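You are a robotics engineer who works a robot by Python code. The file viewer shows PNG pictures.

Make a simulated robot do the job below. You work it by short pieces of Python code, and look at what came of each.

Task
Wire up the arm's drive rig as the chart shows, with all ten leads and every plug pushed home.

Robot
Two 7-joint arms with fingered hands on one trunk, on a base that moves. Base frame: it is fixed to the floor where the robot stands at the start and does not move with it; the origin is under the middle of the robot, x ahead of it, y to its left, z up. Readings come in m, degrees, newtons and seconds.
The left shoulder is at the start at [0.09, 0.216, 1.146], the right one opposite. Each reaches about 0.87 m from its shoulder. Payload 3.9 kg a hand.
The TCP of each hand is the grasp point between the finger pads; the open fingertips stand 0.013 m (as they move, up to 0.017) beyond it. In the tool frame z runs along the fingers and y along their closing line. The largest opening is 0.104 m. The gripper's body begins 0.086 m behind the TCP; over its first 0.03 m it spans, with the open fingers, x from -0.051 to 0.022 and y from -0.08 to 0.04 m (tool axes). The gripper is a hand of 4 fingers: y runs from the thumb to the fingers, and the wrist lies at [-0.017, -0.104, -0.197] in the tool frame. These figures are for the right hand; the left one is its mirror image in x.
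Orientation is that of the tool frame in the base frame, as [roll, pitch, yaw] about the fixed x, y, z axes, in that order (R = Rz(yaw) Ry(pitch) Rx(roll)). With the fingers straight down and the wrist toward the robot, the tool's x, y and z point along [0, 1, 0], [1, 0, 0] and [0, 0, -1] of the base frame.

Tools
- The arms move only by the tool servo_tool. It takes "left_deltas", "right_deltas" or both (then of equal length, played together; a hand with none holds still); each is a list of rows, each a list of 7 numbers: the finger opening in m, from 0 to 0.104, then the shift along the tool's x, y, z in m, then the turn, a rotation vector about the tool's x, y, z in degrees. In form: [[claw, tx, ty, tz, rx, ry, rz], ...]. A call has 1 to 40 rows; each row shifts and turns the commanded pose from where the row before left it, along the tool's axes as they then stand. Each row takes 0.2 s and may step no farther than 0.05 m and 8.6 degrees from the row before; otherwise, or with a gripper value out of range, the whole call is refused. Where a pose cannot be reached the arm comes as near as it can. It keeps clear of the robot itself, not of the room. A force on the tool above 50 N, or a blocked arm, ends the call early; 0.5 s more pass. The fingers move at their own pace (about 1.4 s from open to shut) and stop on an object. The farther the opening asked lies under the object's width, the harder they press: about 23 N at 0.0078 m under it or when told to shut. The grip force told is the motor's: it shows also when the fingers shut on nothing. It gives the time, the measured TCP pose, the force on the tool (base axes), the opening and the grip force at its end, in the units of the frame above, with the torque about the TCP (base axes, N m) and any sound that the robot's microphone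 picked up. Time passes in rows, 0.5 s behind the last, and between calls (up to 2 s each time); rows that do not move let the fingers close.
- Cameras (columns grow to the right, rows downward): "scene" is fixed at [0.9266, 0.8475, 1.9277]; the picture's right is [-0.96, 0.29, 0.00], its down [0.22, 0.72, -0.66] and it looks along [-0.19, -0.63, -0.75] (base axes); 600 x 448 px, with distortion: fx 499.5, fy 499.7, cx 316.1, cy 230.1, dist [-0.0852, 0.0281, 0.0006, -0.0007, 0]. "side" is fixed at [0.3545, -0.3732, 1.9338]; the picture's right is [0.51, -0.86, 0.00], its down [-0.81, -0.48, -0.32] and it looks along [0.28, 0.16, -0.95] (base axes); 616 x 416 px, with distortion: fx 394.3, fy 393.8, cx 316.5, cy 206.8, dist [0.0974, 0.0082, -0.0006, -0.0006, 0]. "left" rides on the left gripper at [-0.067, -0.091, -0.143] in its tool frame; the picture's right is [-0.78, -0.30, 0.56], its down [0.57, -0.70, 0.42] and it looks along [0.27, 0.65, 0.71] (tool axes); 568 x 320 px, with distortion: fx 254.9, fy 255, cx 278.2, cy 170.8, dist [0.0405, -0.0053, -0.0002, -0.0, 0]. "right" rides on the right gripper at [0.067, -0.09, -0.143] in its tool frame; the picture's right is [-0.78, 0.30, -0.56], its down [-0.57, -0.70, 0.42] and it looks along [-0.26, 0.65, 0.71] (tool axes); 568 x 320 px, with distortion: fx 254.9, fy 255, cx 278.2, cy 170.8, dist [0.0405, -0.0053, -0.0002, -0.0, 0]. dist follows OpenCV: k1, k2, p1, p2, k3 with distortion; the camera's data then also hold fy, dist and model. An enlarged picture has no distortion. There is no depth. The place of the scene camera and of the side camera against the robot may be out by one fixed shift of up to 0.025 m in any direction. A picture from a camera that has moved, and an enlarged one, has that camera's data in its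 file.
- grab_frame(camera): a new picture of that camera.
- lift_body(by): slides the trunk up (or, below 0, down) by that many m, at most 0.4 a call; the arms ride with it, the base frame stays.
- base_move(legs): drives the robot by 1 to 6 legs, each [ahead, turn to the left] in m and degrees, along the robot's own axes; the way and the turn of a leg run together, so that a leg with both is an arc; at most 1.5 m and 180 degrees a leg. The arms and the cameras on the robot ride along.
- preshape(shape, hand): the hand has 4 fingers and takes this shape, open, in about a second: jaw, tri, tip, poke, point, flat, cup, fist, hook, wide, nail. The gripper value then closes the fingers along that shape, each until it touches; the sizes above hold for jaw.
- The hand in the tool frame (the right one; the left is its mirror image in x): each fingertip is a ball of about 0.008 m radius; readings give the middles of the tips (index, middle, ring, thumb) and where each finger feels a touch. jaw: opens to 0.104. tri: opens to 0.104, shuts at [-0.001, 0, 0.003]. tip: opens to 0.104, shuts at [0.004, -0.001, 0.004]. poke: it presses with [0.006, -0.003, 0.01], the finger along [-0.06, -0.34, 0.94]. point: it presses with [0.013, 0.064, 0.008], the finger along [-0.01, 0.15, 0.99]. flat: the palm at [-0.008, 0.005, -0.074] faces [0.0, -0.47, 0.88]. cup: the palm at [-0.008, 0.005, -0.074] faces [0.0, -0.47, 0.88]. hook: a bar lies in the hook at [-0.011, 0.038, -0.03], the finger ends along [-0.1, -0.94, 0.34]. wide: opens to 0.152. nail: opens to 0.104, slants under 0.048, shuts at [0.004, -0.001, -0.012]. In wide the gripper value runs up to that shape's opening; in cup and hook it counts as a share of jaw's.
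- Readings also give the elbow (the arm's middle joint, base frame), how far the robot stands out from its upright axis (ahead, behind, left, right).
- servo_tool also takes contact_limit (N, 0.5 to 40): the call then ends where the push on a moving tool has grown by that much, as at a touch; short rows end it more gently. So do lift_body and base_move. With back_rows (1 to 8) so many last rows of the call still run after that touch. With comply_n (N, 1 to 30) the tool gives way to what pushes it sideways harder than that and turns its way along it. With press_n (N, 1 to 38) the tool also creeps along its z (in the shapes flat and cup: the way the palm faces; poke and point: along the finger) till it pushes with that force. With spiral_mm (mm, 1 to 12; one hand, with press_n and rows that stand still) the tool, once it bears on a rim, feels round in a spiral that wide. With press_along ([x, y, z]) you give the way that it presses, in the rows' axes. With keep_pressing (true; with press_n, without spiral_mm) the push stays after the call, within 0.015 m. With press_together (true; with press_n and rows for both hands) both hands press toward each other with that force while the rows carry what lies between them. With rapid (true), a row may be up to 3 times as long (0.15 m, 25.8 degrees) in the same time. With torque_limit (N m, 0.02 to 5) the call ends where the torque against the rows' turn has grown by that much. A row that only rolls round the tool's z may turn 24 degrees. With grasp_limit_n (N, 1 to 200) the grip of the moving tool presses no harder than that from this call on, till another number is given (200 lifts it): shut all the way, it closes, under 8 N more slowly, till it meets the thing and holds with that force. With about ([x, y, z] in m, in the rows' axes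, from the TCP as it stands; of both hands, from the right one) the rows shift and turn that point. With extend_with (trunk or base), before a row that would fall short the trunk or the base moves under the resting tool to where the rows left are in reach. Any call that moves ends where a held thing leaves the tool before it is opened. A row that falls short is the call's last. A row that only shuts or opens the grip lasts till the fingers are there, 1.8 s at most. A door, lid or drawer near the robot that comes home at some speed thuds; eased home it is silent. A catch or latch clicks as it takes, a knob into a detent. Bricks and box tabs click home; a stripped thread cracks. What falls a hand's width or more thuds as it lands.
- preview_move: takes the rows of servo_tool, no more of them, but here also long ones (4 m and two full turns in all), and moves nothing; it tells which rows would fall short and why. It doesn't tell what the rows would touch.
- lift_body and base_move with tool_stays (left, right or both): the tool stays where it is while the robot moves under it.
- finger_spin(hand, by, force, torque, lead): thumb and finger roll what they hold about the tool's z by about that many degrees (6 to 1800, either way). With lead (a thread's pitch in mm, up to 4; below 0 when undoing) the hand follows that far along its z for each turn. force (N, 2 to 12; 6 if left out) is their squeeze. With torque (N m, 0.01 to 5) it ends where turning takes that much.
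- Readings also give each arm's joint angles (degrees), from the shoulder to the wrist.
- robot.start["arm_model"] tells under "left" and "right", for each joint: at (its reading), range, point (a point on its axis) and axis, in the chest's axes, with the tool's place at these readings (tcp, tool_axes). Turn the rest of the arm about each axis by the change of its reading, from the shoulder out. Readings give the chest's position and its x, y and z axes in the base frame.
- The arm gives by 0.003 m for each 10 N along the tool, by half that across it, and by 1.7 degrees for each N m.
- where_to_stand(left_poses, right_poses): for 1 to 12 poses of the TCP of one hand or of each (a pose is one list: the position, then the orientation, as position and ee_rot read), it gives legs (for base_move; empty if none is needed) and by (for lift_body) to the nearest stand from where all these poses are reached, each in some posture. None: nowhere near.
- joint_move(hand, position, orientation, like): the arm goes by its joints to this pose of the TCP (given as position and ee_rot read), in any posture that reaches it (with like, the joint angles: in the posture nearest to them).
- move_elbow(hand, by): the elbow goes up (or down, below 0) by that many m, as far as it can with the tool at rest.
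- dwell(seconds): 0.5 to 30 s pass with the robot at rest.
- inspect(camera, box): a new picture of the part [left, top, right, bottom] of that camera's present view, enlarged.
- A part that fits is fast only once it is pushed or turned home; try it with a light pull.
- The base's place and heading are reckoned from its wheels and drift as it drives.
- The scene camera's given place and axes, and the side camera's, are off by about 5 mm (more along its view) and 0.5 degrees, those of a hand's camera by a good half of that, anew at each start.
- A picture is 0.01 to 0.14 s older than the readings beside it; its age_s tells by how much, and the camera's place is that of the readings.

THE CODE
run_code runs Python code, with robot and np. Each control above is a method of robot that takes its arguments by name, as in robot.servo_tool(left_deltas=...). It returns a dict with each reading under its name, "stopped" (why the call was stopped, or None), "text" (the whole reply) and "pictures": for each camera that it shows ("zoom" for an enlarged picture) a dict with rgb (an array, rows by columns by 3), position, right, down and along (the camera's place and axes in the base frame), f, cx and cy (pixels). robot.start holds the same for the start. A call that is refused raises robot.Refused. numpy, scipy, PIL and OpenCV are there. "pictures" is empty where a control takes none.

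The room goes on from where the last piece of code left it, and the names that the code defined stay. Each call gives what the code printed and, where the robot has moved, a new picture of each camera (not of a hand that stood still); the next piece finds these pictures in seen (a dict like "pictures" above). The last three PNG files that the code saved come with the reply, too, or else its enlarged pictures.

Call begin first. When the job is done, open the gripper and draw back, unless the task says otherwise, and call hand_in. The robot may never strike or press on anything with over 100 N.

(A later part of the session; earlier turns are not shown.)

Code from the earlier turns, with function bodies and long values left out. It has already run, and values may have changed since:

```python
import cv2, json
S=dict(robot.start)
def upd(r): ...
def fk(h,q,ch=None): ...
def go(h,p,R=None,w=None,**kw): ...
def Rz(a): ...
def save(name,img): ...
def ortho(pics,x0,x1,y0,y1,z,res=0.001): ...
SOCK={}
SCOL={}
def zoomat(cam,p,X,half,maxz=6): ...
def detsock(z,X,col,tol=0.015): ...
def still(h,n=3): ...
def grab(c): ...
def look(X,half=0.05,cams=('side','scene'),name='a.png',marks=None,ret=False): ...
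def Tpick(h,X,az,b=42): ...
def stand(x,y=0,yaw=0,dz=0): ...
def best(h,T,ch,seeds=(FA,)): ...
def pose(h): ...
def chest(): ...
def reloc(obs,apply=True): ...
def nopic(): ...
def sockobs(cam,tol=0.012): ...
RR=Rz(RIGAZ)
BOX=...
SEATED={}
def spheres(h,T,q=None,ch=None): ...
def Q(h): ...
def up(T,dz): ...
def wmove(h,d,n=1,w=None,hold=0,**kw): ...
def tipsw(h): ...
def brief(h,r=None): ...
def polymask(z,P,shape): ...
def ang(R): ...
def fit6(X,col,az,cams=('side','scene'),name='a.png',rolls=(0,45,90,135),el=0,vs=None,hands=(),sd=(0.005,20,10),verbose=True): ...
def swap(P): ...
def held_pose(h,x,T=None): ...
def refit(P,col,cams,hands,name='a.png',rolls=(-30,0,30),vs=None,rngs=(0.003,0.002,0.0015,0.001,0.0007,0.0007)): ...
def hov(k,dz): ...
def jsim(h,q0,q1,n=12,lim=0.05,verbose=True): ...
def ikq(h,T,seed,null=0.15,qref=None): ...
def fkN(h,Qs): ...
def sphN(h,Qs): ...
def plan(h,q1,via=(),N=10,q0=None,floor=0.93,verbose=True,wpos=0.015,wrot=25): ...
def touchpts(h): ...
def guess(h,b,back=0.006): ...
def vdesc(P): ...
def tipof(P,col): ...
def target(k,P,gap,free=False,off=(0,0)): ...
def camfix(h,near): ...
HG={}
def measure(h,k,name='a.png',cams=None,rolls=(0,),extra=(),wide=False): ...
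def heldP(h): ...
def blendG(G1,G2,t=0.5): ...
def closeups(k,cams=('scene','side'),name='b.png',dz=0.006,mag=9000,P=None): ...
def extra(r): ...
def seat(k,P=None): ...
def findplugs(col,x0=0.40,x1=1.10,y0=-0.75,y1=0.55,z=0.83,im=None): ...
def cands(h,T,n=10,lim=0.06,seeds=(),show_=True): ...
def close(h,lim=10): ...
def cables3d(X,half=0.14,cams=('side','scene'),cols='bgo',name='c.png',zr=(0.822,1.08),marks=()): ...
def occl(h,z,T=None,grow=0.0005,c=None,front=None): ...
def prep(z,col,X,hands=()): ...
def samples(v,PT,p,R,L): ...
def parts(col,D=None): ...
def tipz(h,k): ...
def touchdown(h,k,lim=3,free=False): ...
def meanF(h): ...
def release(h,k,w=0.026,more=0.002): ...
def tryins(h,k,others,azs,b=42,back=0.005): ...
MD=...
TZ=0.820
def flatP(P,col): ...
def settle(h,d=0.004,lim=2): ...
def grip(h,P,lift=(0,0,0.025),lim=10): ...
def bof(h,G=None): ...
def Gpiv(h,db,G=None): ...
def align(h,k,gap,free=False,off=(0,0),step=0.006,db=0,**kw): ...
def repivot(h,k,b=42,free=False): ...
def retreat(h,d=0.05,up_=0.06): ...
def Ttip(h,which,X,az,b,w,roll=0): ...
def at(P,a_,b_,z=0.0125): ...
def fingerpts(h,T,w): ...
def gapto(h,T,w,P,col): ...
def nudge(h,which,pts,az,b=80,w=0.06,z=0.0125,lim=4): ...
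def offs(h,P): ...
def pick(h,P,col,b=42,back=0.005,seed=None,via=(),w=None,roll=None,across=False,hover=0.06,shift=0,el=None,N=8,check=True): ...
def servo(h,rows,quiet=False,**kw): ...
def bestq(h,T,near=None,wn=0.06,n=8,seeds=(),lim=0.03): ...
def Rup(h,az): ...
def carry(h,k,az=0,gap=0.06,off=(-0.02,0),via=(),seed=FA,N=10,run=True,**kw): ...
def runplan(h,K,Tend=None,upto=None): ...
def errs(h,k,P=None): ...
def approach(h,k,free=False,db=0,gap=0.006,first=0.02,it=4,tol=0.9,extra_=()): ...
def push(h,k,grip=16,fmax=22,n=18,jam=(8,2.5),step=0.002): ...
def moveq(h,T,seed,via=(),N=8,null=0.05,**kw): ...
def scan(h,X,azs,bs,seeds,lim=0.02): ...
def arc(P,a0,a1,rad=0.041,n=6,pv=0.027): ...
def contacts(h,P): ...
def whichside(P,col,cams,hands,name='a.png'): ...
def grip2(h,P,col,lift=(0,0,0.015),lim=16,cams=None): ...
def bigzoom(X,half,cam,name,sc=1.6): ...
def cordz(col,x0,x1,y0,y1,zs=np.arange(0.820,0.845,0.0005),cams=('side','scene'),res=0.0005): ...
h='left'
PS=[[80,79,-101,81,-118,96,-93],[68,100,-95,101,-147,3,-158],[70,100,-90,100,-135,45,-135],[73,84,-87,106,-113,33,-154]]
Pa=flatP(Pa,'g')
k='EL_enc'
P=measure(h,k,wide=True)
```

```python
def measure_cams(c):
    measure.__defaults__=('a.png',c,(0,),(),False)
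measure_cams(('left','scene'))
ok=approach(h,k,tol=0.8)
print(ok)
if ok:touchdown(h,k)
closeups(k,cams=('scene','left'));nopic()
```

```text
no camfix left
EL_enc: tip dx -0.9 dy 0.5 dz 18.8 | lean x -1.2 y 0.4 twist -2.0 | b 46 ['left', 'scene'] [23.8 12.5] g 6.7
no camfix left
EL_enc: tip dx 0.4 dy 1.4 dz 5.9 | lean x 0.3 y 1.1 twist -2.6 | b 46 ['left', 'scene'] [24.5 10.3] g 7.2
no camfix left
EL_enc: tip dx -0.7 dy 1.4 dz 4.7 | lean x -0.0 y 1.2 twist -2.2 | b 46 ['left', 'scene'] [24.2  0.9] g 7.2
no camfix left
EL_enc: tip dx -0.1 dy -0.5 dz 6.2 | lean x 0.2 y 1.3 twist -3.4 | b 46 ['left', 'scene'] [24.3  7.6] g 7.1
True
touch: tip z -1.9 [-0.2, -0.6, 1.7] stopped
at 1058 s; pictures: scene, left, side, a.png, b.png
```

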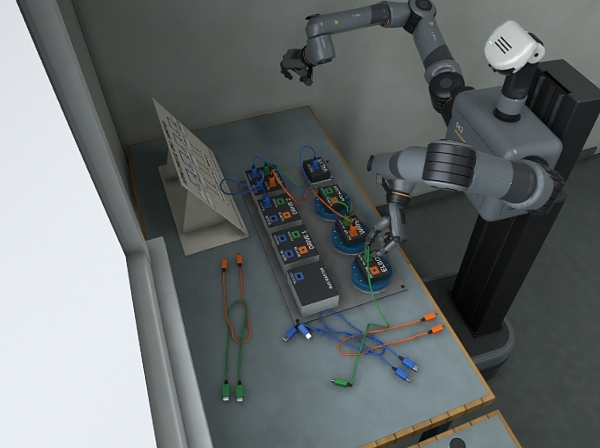

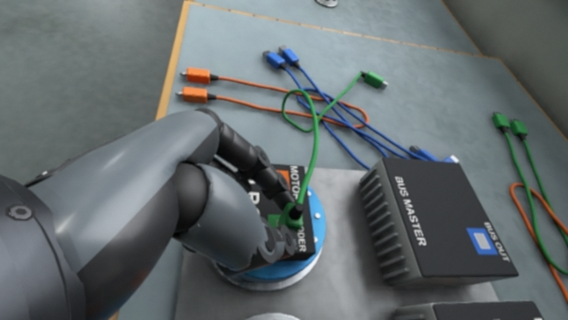

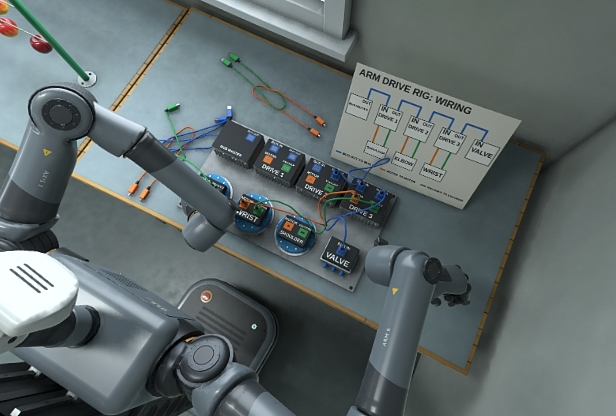

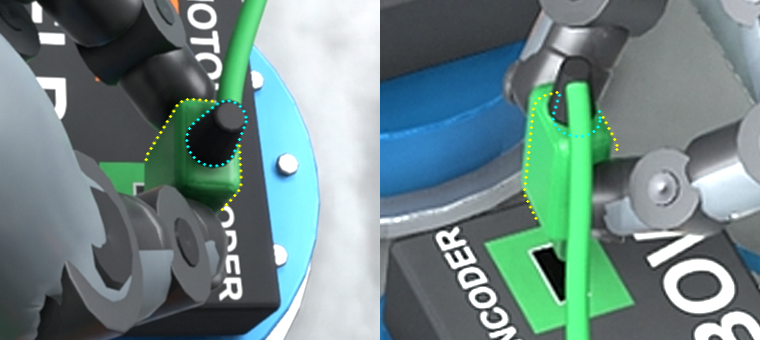

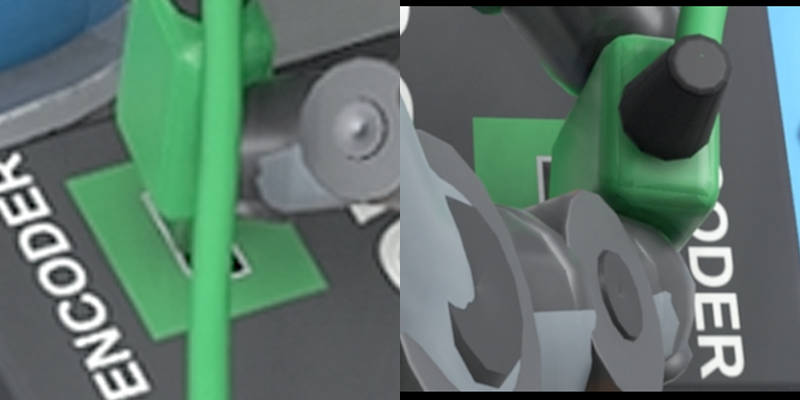

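```python
wmove(h,[0,0,0.004],n=2,hold=2)
p=grab(h)
for k_,X in SOCK.items():
    z=zoomat(h,p,X,0.03)
    if z is None:continue
    o=detsock(z,X,SCOL[k_],0.008)
    print(k_,None if o is None else ((X-o[1]).round(4),np.round(o[2],4)))
nopic()
```

```text
M_out (array([0.0009, 0.0009, 0.    ]), array([ 0.0219,  0.025 , 85.7411]))
EL_mot None
EL_enc None
SH_enc None
at 1059 s; pictures: scene, left, side
```

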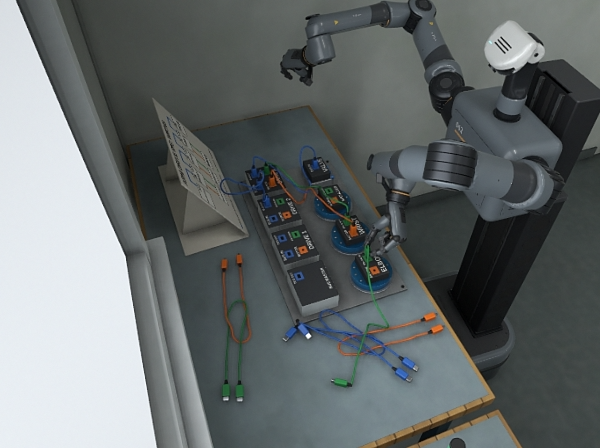

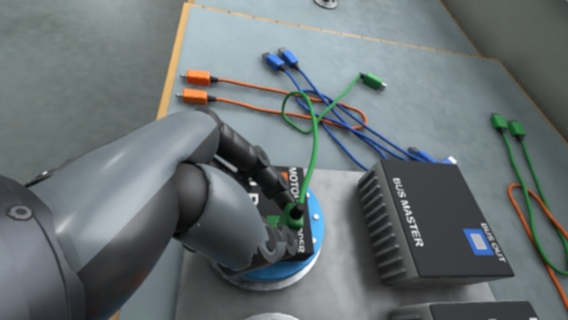

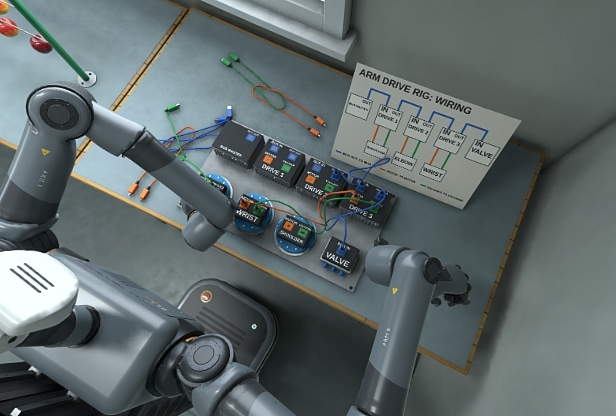

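```python
print({k_:BOX[k_] for k_ in('EL','SH','drives')})
ZT=0.8803;RRES=0.0002;REF={}
def omask(z,m,x0,x1,y0,y1):
    zz=dict(z);zz['rgb']=np.dstack([255-255*(m>0).astype(np.uint8)]*3);return ortho([zz],x0,x1,y0,y1,ZT,RRES)[...,0]>250
def feat(im):
    g=np.log(cv2.GaussianBlur(im.astype(np.float32).mean(2),(0,0),1.5)+15);return g-cv2.GaussianBlur(g,(0,0),10)
def topmask(k,x0,x1,y0,y1):
    xs=np.arange(x1,x0,-RRES);ys=np.arange(y1,y0,-RRES);X,Y=np.meshgrid(xs,ys,indexing='ij');b=BOX[k[:2] if k[:2] in('EL','WR','SH') else 'drives']
    L=(np.stack([X,Y,X*0+b[0][2]],-1)-b[0])@b[1];return (np.abs(L[...,0])<b[2][0]+0.001)&(np.abs(L[...,1])<b[2][1]+0.001)
def heldmask(h,z):
    P=heldP(h);c=np.array([P[0]+P[1]@[i,j*0.011,l*0.010] for i in(-0.03,0.028) for j in(-1,1) for l in(-1,1)]);return polymask(z,c,z['rgb'].shape[:2])
def view(cam,k,hands,held=None,hw=0.04):
    X=SOCK[k];z=zoomat(cam,grab(cam),X,hw*1.1)
    if z is None:return None
    b=(X[0]-hw,X[0]+hw,X[1]-hw,X[1]+hw);m=np.zeros(z['rgb'].shape[:2],np.uint8)
    for hh in hands:m|=occl(hh,z)
    if held:m|=heldmask(held,z)
    im=ortho([z],*b,ZT,RRES);ok=omask(z,m,*b)&topmask(k,*b)[:im.shape[0],:im.shape[1]]
    return im,cv2.erode(ok.astype(np.uint8),np.ones((11,11)))>0
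def regshift(A,B,r=20):
    fa,fb=feat(A[0])*A[1],feat(B[0])*B[1];ma,mb=A[1].astype(np.float32),B[1].astype(np.float32);pad=lambda a:np.pad(a,r).astype(np.float32)
    cc=lambda a,b:cv2.matchTemplate(pad(a),b.astype(np.float32),cv2.TM_CCORR)
    s=cc(fa,fb)/np.sqrt(cc(fa**2,mb)*cc(ma,fb**2)+1e-6);i,j=np.unravel_index(s.argmax(),s.shape)
    return np.array([-(i-r),-(j-r),0])*RRES,float(s.max()),float(cc(ma,mb)[i,j]*RRES**2*1e6)
A=view('scene','EL_enc',(h,),h);B=view('left','EL_enc',(h,),h)
print(regshift(A,B));save('a.png',np.hstack([v[0]*(0.4+0.6*v[1][...,None]) for v in(A,B)]).astype(np.uint8));nopic()
```

```text
{'EL': (array([0.5344, 0.1115, 0.85  ]), array([[ 0.9975, -0.0712,  0.    ],
       [ 0.0712,  0.9975,  0.    ],
       [ 0.    ,  0.    ,  1.    ]]), array([0.035 , 0.045 , 0.0305])), 'SH': (array([ 0.5544, -0.1679,  0.85  ]), array([[ 0.9975, -0.0712,  0.    ],
       [ 0.0712,  0.9975,  0.    ],
       [ 0.    ,  0.    ,  1.    ]]), array([0.035 , 0.045 , 0.0305])), 'drives': (array([ 0.7221, -0.0857,  0.85  ]), array([[ 0.9975, -0.0712,  0.    ],
       [ 0.0712,  0.9975,  0.    ],
       [ 0.    ,  0.    ,  1.    ]]), array([0.053 , 0.272 , 0.0305]))}
(array([0.001 , 0.0008, 0.    ]), 0.6633102893829346, 464.3999938964844)
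at 1059 s; pictures: a.png
```

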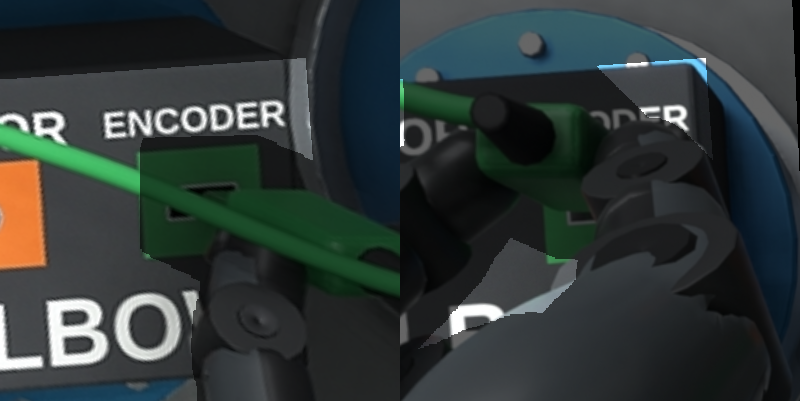

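```python
_camfix0=camfix
def camfix(h,near):
    p=grab(h);d=[]
    for k_,X in SOCK.items():
        if np.linalg.norm(X-near)>0.22 or k_ in SEATED:continue
        z=zoomat(h,p,X,0.03)
        if z is None:continue
        o=detsock(z,X,SCOL[k_],0.005)
        if o is not None and abs(max(o[2][:2])-0.025)<0.0011 and abs(min(o[2][:2])-0.022)<0.0011:d.append((1/(0.03+np.linalg.norm(X-near))**2,X-o[1]))
    k_=min(SOCK,key=lambda q:np.linalg.norm(SOCK[q]-near))
    if k_!='V_in':
        A=view('scene',k_,(h,),h);B=view(h,k_,(h,),h)
        if A is not None and B is not None:
            s,c,ar=regshift(A,B)
            if c>0.55 and ar>250 and np.abs(s).max()<0.0035:d.append((1/0.1**2,s))
    if not d:return np.zeros(3),0
    camfix.d=[(round(w),(x[:2]*1000).round(1).tolist()) for w,x in d]
    return sum(w*x for w,x in d)/sum(w for w,x in d),len(d)
P=measure(h,k);print(camfix.d)
closeups(k,cams=('scene','left'));nopic()
```

```text
EL_enc: tip dx 1.8 dy -2.9 dz 3.2 | lean x 0.5 y 0.2 twist -4.2 | b 45 ['left', 'scene'] [23.2 18.8] g 7.5
[(20, [0.8, 0.9]), (100, [1.0, 0.8])]
at 1059 s; pictures: a.png, b.png
```

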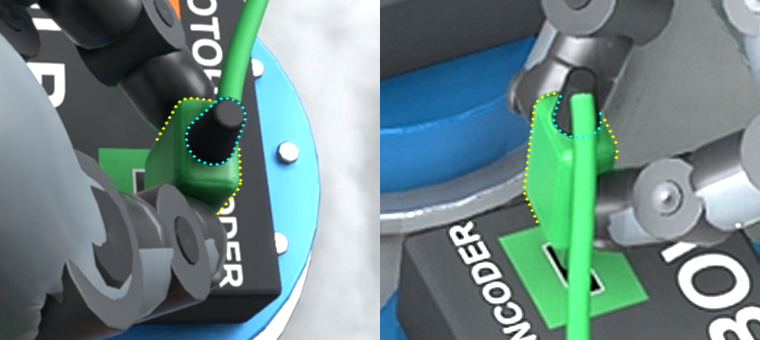

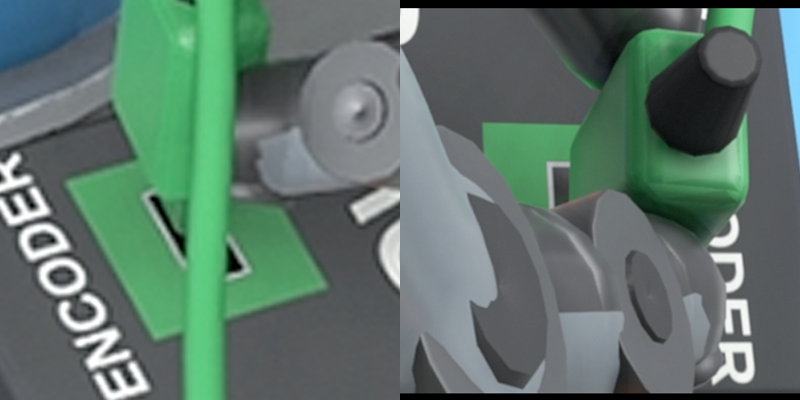

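```python
align(h,k,0.004,step=0.002);still(h,1)
for i in range(3):
    P=measure(h,k);t,lean,tw=errs(h,k,P)
    if np.linalg.norm(t[:2])<0.8:break
    d=-(RR@np.r_[t[:2],0])/1000;wmove(h,d*0.85,n=2,hold=1)
touchdown(h,k);P=measure(h,k)
closeups(k,cams=('scene','left'));nopic()
```

```text
EL_enc: tip dx -0.6 dy 0.2 dz 3.4 | lean x -0.3 y -0.5 twist 0.1 | b 45 ['left', 'scene'] [23.7 18.4] g 7.2
touch: tip z -0.6 [0.0, 0.5, 2.1] stopped 
EL_enc: tip dx 0.3 dy -0.6 dz -1.2 | lean x 1.6 y 1.1 twist -0.3 | b 44 ['left', 'scene'] [22.9 18.1] g 9.7
at 1062 s; pictures: scene, left, side, a.png, b.png
```

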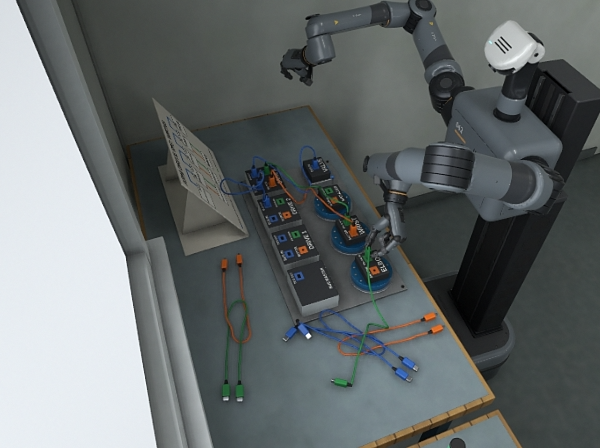

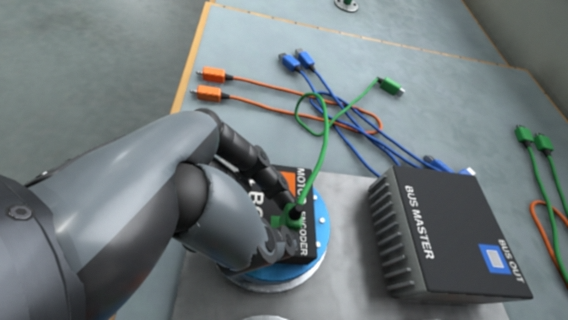

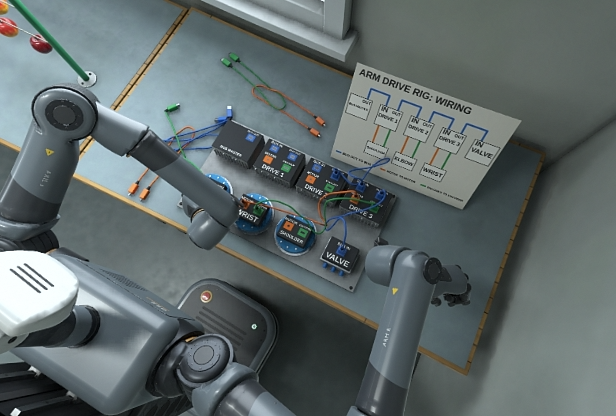

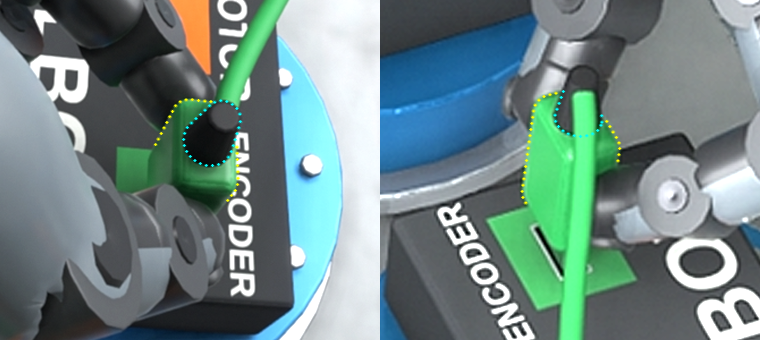

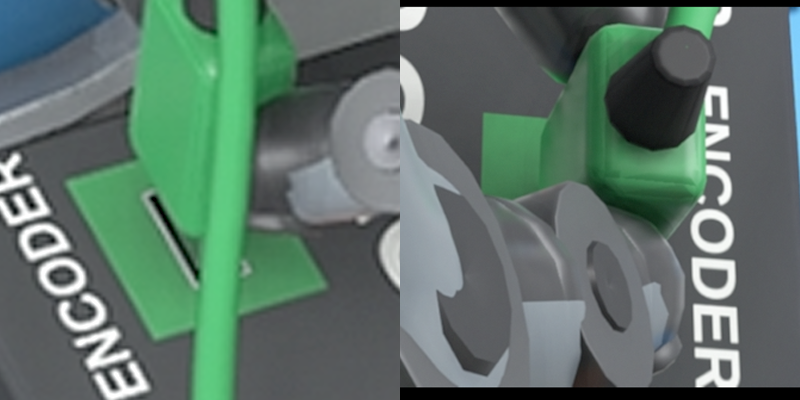

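```python
wmove(h,[0.0006,0,0],n=1,hold=1)
ok=push(h,k,jam=(6.5,2.0))
if ok:
    release(h,k,w=0.025,more=0.001);r=retreat(h,0.04,0.09);brief(h,r)
else:P=measure(h,k)
closeups(k,cams=('scene','left'));nopic()
```

```text
left p=[0.536, 0.0897, 0.8976] F=[-0.1, 1.1, 10.6] w=0.012 g=16.1 q=[116, 30, -112, 115, -92, 91, 51] | left_touch: [[-0.0058, 0.0083, 0.0048], -, -, [-0.0003, -0.0093, 0.0029]] | heard: snap
push 2.5mm/3.1N 3.3mm/5.5N 5.0mm/7.9N 6.2mm/10.1N 6.8mm/12.3N 10.5mm/10.3N heard: snap F [-0.47  1.4  10.31] g 16.1 
home F [-1.09  1.91 11.71] depth 9.6 
left p=[0.5095, 0.0856, 1.0165] F=[-0.8, 0.0, 0.1] w=0.0244 g=0.2 q=[127, 43, -102, 122, -81, 100, 43]
at 1080 s; pictures: scene, left, side, b.png
```

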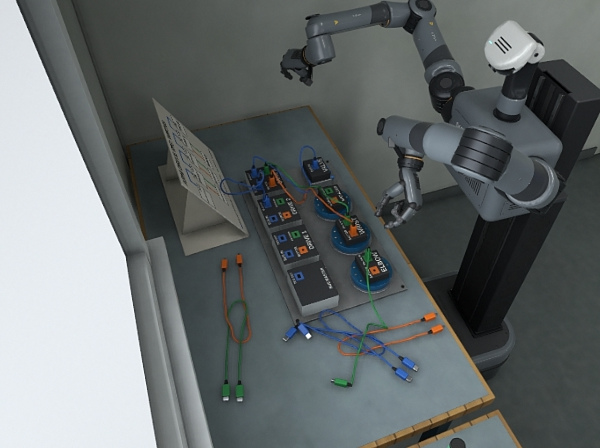

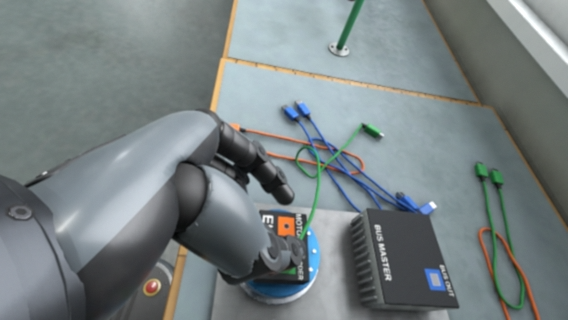

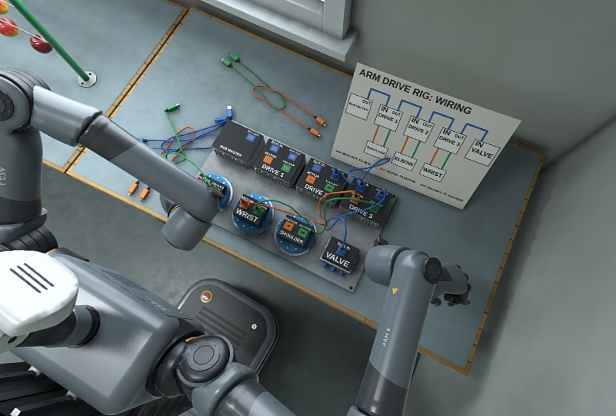

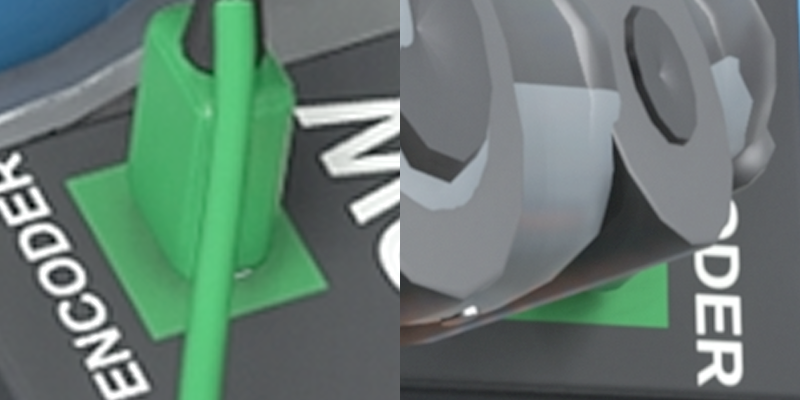

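```python
ch=stand(0.113,0,-20)
OC2=[[35,82,-67,75,6,37,15],[40,100,-60,90,-50,20,80],[60,110,-80,100,-60,5,90]]
for az in(-20,0,20,40,60,80,100,125):
    print(az,[(nm,b,round(m),None if q is None else q.round().astype(int).tolist()) for nm,sd in(('OC',OC2),('A',PS)) for b in(45,) for m,q in[best(h,Tpick(h,[0.72,0.40,0.83],az,b),ch,sd)]])
for X in([0.56,-0.45,1.10],[0.54,-0.50,1.08]):
    for az in(-100,-120):
        print(X,az,best('right',Tpick('right',X,az,70),chest(),[Q('right')]))
print(pose('right')[0],Q('right'))
P_,r_,nm_=spheres('right',pose('right'),Q('right'));c=np.array([0.1128,0,0]);Pn=(P_-c)@Rz(-20).T+c;i=np.argmin(Pn[:,1]-r_);print(nm_[i],Pn[i],r_[i],BOX['wall'])
```

```text
-20 [('OC', 45, 40, [-7, 107, -54, 81, 30, 64, -6]), ('A', 45, 4, [45, 107, -91, 72, -160, -66, -167])]
0 [('OC', 45, 30, [48, 117, -110, 103, 52, 44, -18]), ('A', 45, 0, [40, 115, -89, 88, -145, -45, -172])]
20 [('OC', 45, 24, [3, 123, -61, 119, 103, 36, -47]), ('A', 45, -99, None)]
40 [('OC', 45, 27, [23, 120, -82, 109, -62, -31, 129]), ('A', 45, 0, [116, 139, -143, 113, -164, 13, -157])]
60 [('OC', 45, 25, [12, 117, -68, 119, -19, -47, 99]), ('A', 45, -99, None)]
80 [('OC', 45, 30, [-15, 30, 9, 114, -23, -68, 16]), ('A', 45, 6, [26, 107, -54, 116, -158, 68, -113])]
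100 [('OC', 45, 31, [-2, 26, 7, 103, -35, -84, 23]), ('A', 45, 17, [63, 97, -88, 106, -147, 84, -109])]
125 [('OC', 45, 17, [14, 19, 13, 84, -49, -98, 31]), ('A', 45, 19, [77, 84, -104, 86, -129, 96, -101])]
[0.56, -0.45, 1.1] -100 (18.433333296678086, array([  55.0095,  128.5667,  -41.1129,  117.5502,  -96.4633,   71.5132, -141.3234]))
[0.56, -0.45, 1.1] -120 (17.352523403248057, array([  58.1458,  113.3915,  -37.3743,  113.6061, -108.9221,   97.6475, -124.6121]))
[0.54, -0.5, 1.08] -100 (10.925422039383534, array([  59.1023,  136.0746,  -54.1411,  117.5509,  -94.8972,   60.8935, -147.5432]))
[0.54, -0.5, 1.08] -120 (18.705395783912024, array([  45.2262,  128.2946,  -37.0837,  113.6439, -101.2255,   79.7981, -126.5281]))
[ 0.56   -0.5622  1.0549] [  65.   116.9  -59.3  108.5 -119.7   85.4 -132.2]
rPIP [ 0.3398 -0.7011  1.1043] 0.011 (array([ 0.5  , -0.895,  1.   ]), array([[ 0.9977, -0.068 ,  0.    ],
       [ 0.068 ,  0.9977,  0.    ],
       [ 0.    ,  0.    ,  1.    ]]), array([2. , 0.1, 1.5]))
at 1080 s; pictures: none, as the robot has not moved
```

```python
moveq('right',Tpick('right',[0.56,-0.46,1.10],-110,70),[56,120,-40,115,-102,85,-133],N=2)
wmove(h,[0.03,0,0.03],n=3)
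print('before');reloc(sockobs(h),apply=False) if len(sockobs(h))>1 else None
r=upd(robot.base_move(legs=[[0,-20]]));print(extra(r),S['robot x, y, heading'],chest())
still(h,2);ob=sockobs(h);print([o[0] for o in ob]);reloc(ob,apply=False);nopic()
```

```text
plan cost 0.6 dev mm 1 zdev 1 margin 22 step 13.0 other 0.228 {}
right q [  45.  125.  -30.  114. -100.   80. -132.] wanted [  47.  125.  -33.  115. -100.   80. -133.] 
before
 [0.113, 0.0006, -19.7] (array([ 0.1117, -0.0008,  1.1283]), array([[ 0.9422,  0.3351, -0.0005],
       [-0.3351,  0.9422, -0.0006],
       [ 0.0003,  0.0008,  1.    ]]))
['M_out', 'D1_in', 'D1_out', 'D1_mot', 'D1_enc', 'D2_in', 'D2_mot']
reloc n 7 yaw -0.15 shift at rig [0.0032 0.0002] rms 0.00013
at 1085 s; pictures: scene, right, left, side
```

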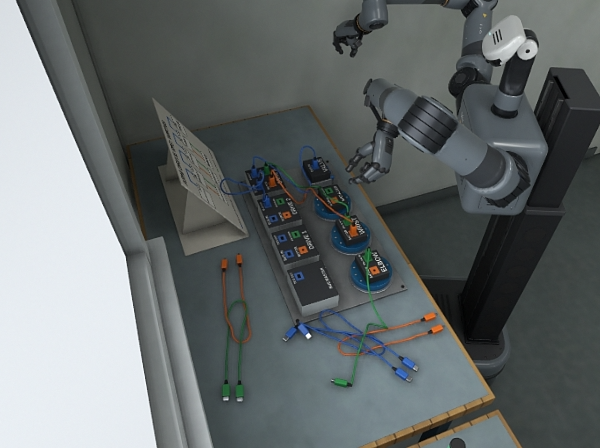

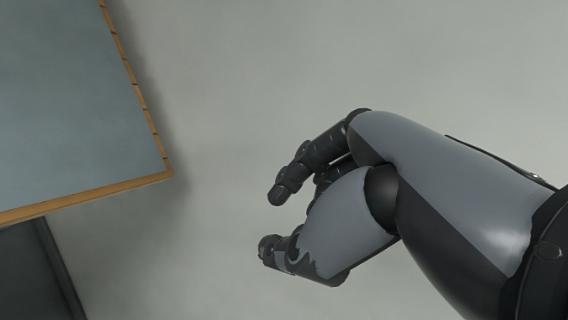

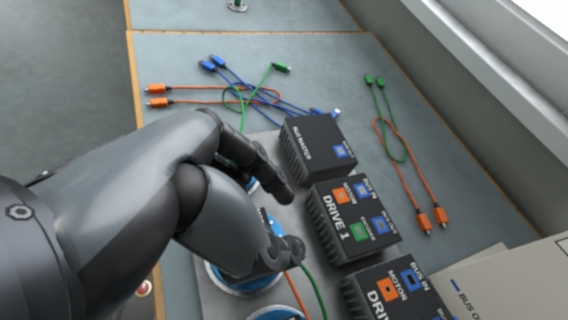

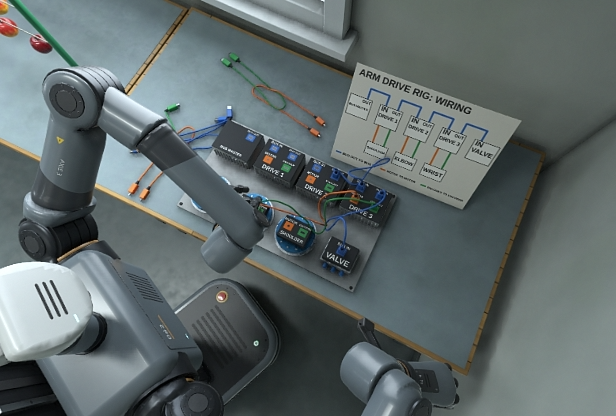

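```python
obs=list(ob)
for d in([0.02,0.04,0.0],[0.02,0.05,0.02],[0.02,0.05,0.0]):
    wmove(h,d,n=3,hold=2);o=sockobs(h);print([x[0] for x in o]);reloc(o,apply=False) if len(o)>1 else None;obs+=o
reloc(obs)
Pb2=fit6([0.72,0.383,0.829],'g',-35,name='a.png',rolls=(90,),cams=('scene','side'),hands=(h,))
o=whichside(Pb2,'g',('left','scene'),(h,));nopic()
```

```text
['M_out', 'D1_in', 'D1_out', 'D1_mot', 'D1_enc']
reloc n 5 yaw -0.075 shift at rig [0.003 0.   ] rms 4e-05
['M_out', 'D1_in', 'D1_out', 'D1_mot', 'D1_enc']
reloc n 5 yaw -0.207 shift at rig [ 0.0016 -0.0008] rms 0.00011
['M_out', 'D1_in', 'D1_mot']
reloc n 3 yaw -0.162 shift at rig [0.0028 0.0004] rms 2e-05
reloc n 20 yaw -0.045 shift at rig [ 0.0027 -0.    ] rms 0.00058
g p=[0.7158 0.3853 0.8296] az=-30.6 el=0.4 roll=-89.5 ['scene', 'side'] [50.9 51.9] coarse 1825 alts [(103, -89)]
left [(0, np.float64(46.2), array([0.7163, 0.3878, 0.8261]), np.float64(-29.9)), (90, np.float64(46.5), array([0.7151, 0.385 , 0.8291]), np.float64(-30.4))]
scene [(0, np.float64(34.1), array([0.7159, 0.3848, 0.8261]), np.float64(-28.1)), (90, np.float64(51.0), array([0.7158, 0.3851, 0.8291]), np.float64(-30.8))]
at 1089 s; pictures: scene, left, side, a.png
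```

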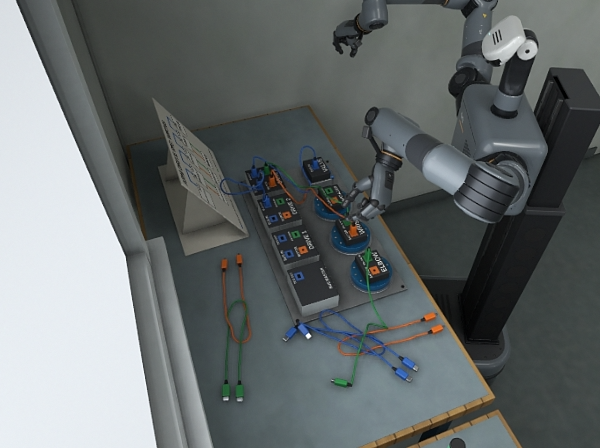

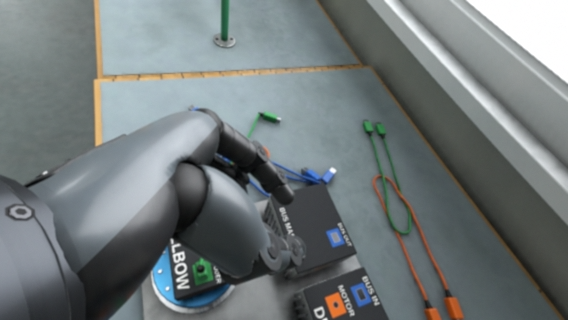

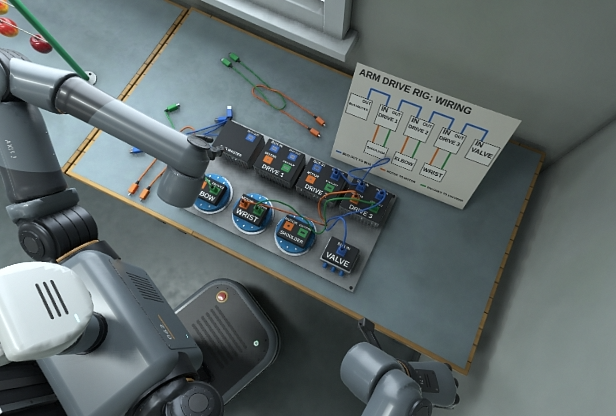

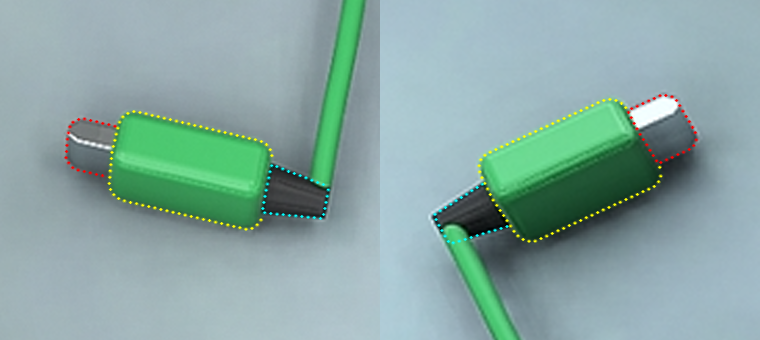

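```python
still(h,1)
c=Pb2[0][:2];n=Pb2[1][:2,0];l=np.array([-n[1],n[0]])
pts=[c-l*0.019+n*0.002,c-l*0.002+n*0.004]
T0=Ttip(h,0,[*pts[0],TZ+0.016],5,72,0.06)
servo(h,[[0.06,0,0,0,0,0,0]],quiet=True)
cands(h,T0,n=6,lim=0.03,seeds=OC2)
```

```text
[  7 118 -66  94  24  43  32] 29 elbow [0.36 0.43 1.24] []
[  8 118 -67  94  24  43  32] 29 elbow [0.36 0.43 1.24] []
[ 19 117 -77  93  20  43  33] 30 elbow [0.35 0.44 1.24] []
[-17  49  39  99  88 -81 -75] 34 elbow [0.29 0.42 0.96] []
[  2 118 -61  94  26  43  31] 29 elbow [0.36 0.43 1.24] []
[-38  79  17  78 -43  54  73] 28 elbow [0.29 0.47 1.09] []
at 1091 s; pictures: scene, left, side
```

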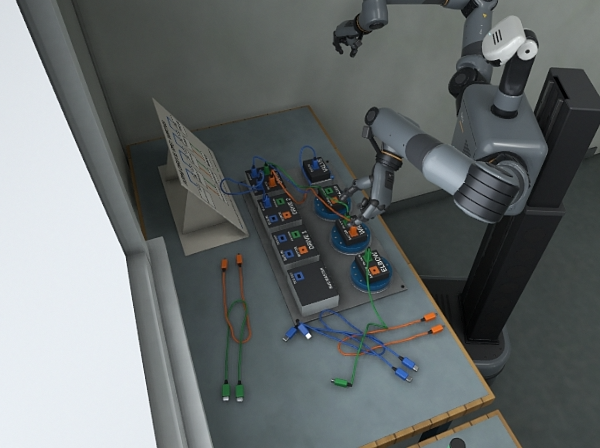

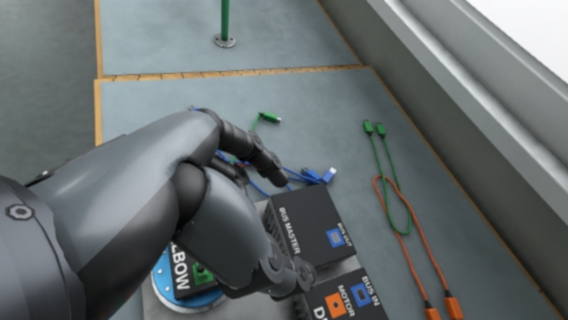

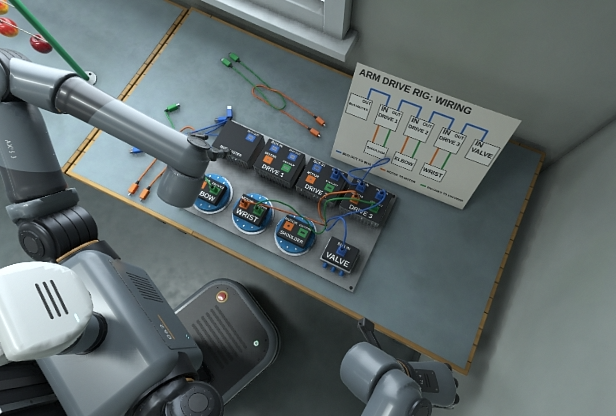

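```python
moveq(h,up(T0,0.07),[19,117,-77,93,20,43,33],via=[(0.66,0.25,1.05)],N=10)
nudge(h,0,pts,5,b=72,w=0.06,z=0.016)
wmove(h,[0,0,0.04],n=3)
Pb2=fit6([0.725,0.398,0.826],'g',-25,name='a.png',rolls=(0,90),cams=('scene','side','left'),hands=(h,));nopic()
```

```text
plan cost 3.9 dev mm 5 zdev 6 margin 10 step 13.0 other 0.37 {}
left q [ 20. 125. -74.  95.  18.  47.  41.] wanted [ 19. 126. -73.  96.  18.  48.  40.] 
sim margin 24 err 0.0 q [ 17 114 -75  88  19  45  35] {}
g p=[0.7198 0.3927 0.8295] az=-11.5 el=0.1 roll=89.4 ['scene', 'side', 'left'] [49.5 53.3 43.1] coarse 2406 alts [(146, 89), (90, -19)]
at 1109 s; pictures: scene, left, side, a.png
```

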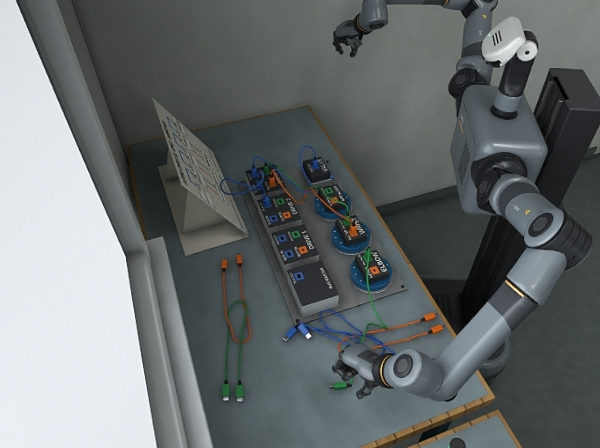

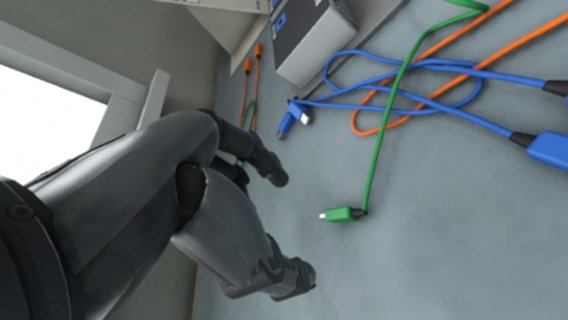

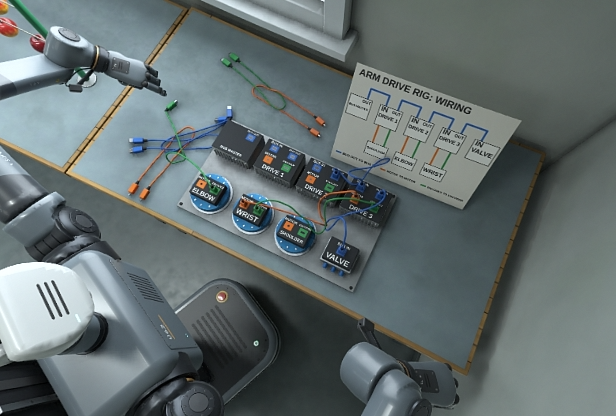

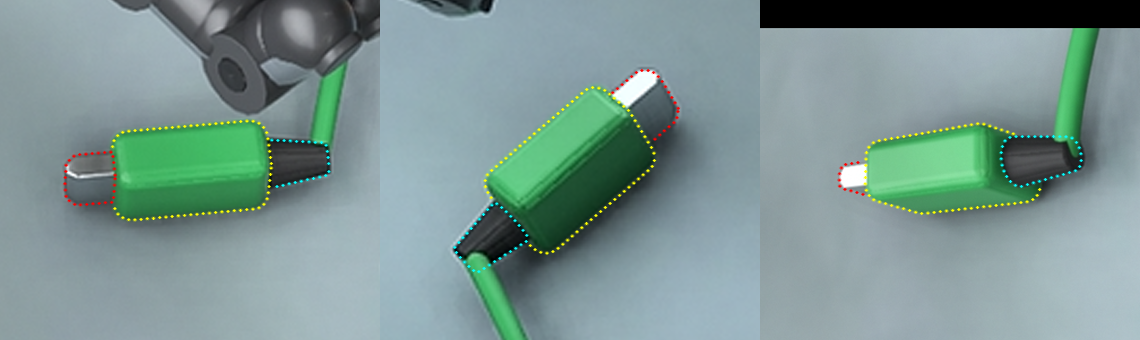

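```python
def tipover(h,P,col,az,b=72,side=1,w=0.06,which=0):
    c=P[0][:2];n=P[1][:2,0]/np.linalg.norm(P[1][:2,0]);l=np.array([-n[1],n[0]])*side;H=MD[col][1]
    T=lambda s,z:Ttip(h,which,[*(c+l*s-n*0.002),TZ+z],az,b,w)
    go(h,*T(-0.004,H+0.03),w=w,step=0.012,quiet=True);still(h,1)
    e=tipsw(h)[which]-np.r_[c-l*0.004-n*0.002,TZ+H+0.03];print('tip err',(e*1000).round(1))
    wmove(h,[-e[0],-e[1],-0.016],n=4);r=wmove(h,[0,0,-0.011],n=11,contact_limit=1.5);print('top at',tipsw(h)[which]-[0,0,TZ],S[h+'_ft_force'])
    for s,z in((0.004,0.0008),(0.004,0.0006),(0.004,0),(0.004,-0.001),(0.003,-0.001)):
        r=wmove(h,[*(l*s),z],n=2,contact_limit=6)
    print(S[h+'_ft_force']);wmove(h,[0,0,0.05],n=5)
tipover(h,Pb2,'g',5)
Pb2=fit6([0.722,0.403,0.826],'g',-5,name='a.png',rolls=(0,90),cams=('scene','side','left'),hands=(h,));nopic()
```

```text
tip err [-4.2  3.  -0.1]
top at [0.7175 0.3878 0.0254] [-0.5, -0.2, 0.5]
[-2.4, -1.0, 5.9]
g p=[0.7214 0.3973 0.829 ] az=14.3 el=0.0 roll=89.9 ['scene', 'side', 'left'] [11.  50.4 48.1] coarse 1798 alts [(110, 90), (62, -32)]
at 1120 s; pictures: scene, left, side, a.png
```

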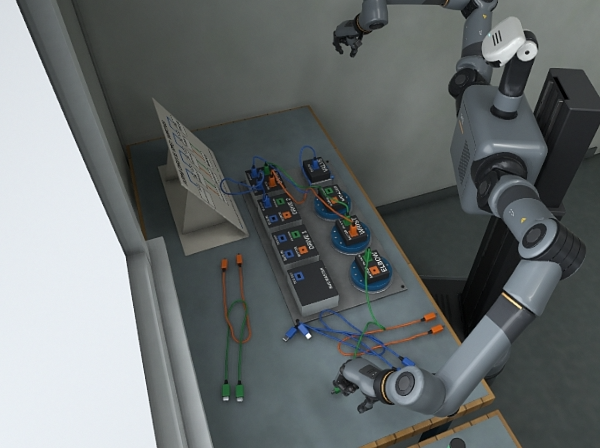

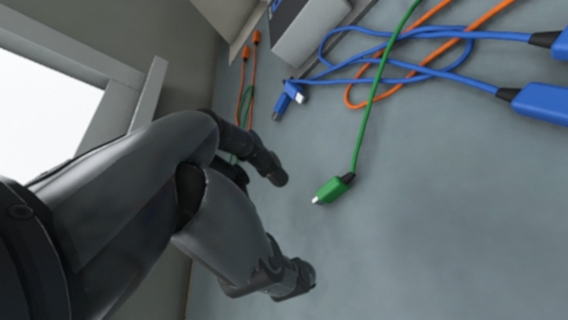

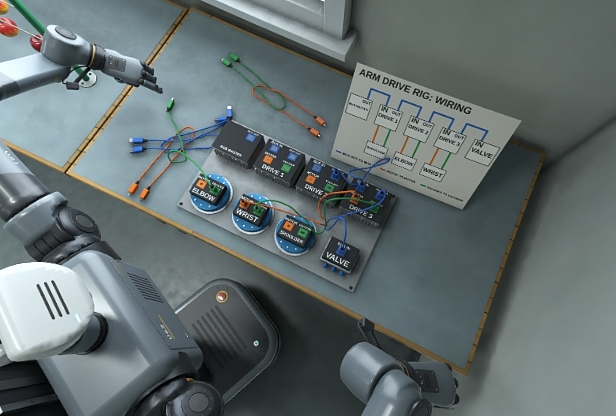

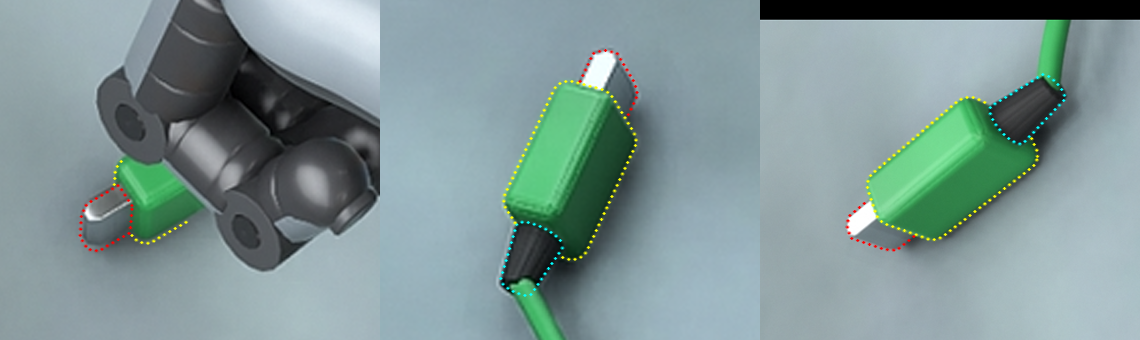

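```python
def tipover(h,P,col,az,b=72,side=1,w=0.06,which=0,s0=0.0035):
    c=P[0][:2];n=P[1][:2,0]/np.linalg.norm(P[1][:2,0]);l=np.array([-n[1],n[0]])*side;H=MD[col][1];X=np.r_[c+l*s0-n*0.003,TZ+H+0.016]
    T=Ttip(h,which,X,az,b,w);go(h,*up(T,0.01),w=w,step=0.012,quiet=True);still(h,1)
    e=tipsw(h)[which]-X;wmove(h,-e,n=3,hold=1);print('tip err',((tipsw(h)[which]-X)*1000).round(1))
    r=wmove(h,[0,0,-0.011],n=11,contact_limit=2);print('top at',tipsw(h)[which]-[0,0,TZ],S[h+'_ft_force'])
    r=wmove(h,[*(l*0.016),-0.003],n=10,hold=2,contact_limit=7);print(S[h+'_ft_force'],tipsw(h)[which]-[0,0,TZ]);wmove(h,[0,0,0.05],n=5)
tipover(h,Pb2,'g',5)
Pb2=fit6([0.718,0.41,0.826],'g',25,name='a.png',rolls=(0,90),cams=('scene','side','left'),hands=(h,));nopic()
```

```text
tip err [-0.4  0.9 -0.1]
top at [0.7157 0.3996 0.0273] [0.8, -0.2, 0.2]
[-0.7, 0.2, -0.1] [0.7119 0.4146 0.0241]
g p=[0.7228 0.3902 0.8301] az=31.0 el=0.4 roll=89.1 ['scene', 'side', 'left'] [23.1 43.4 43.7] coarse 1627 alts [(110, 89), (50, -1)]
at 1128 s; pictures: scene, left, side, a.png
```

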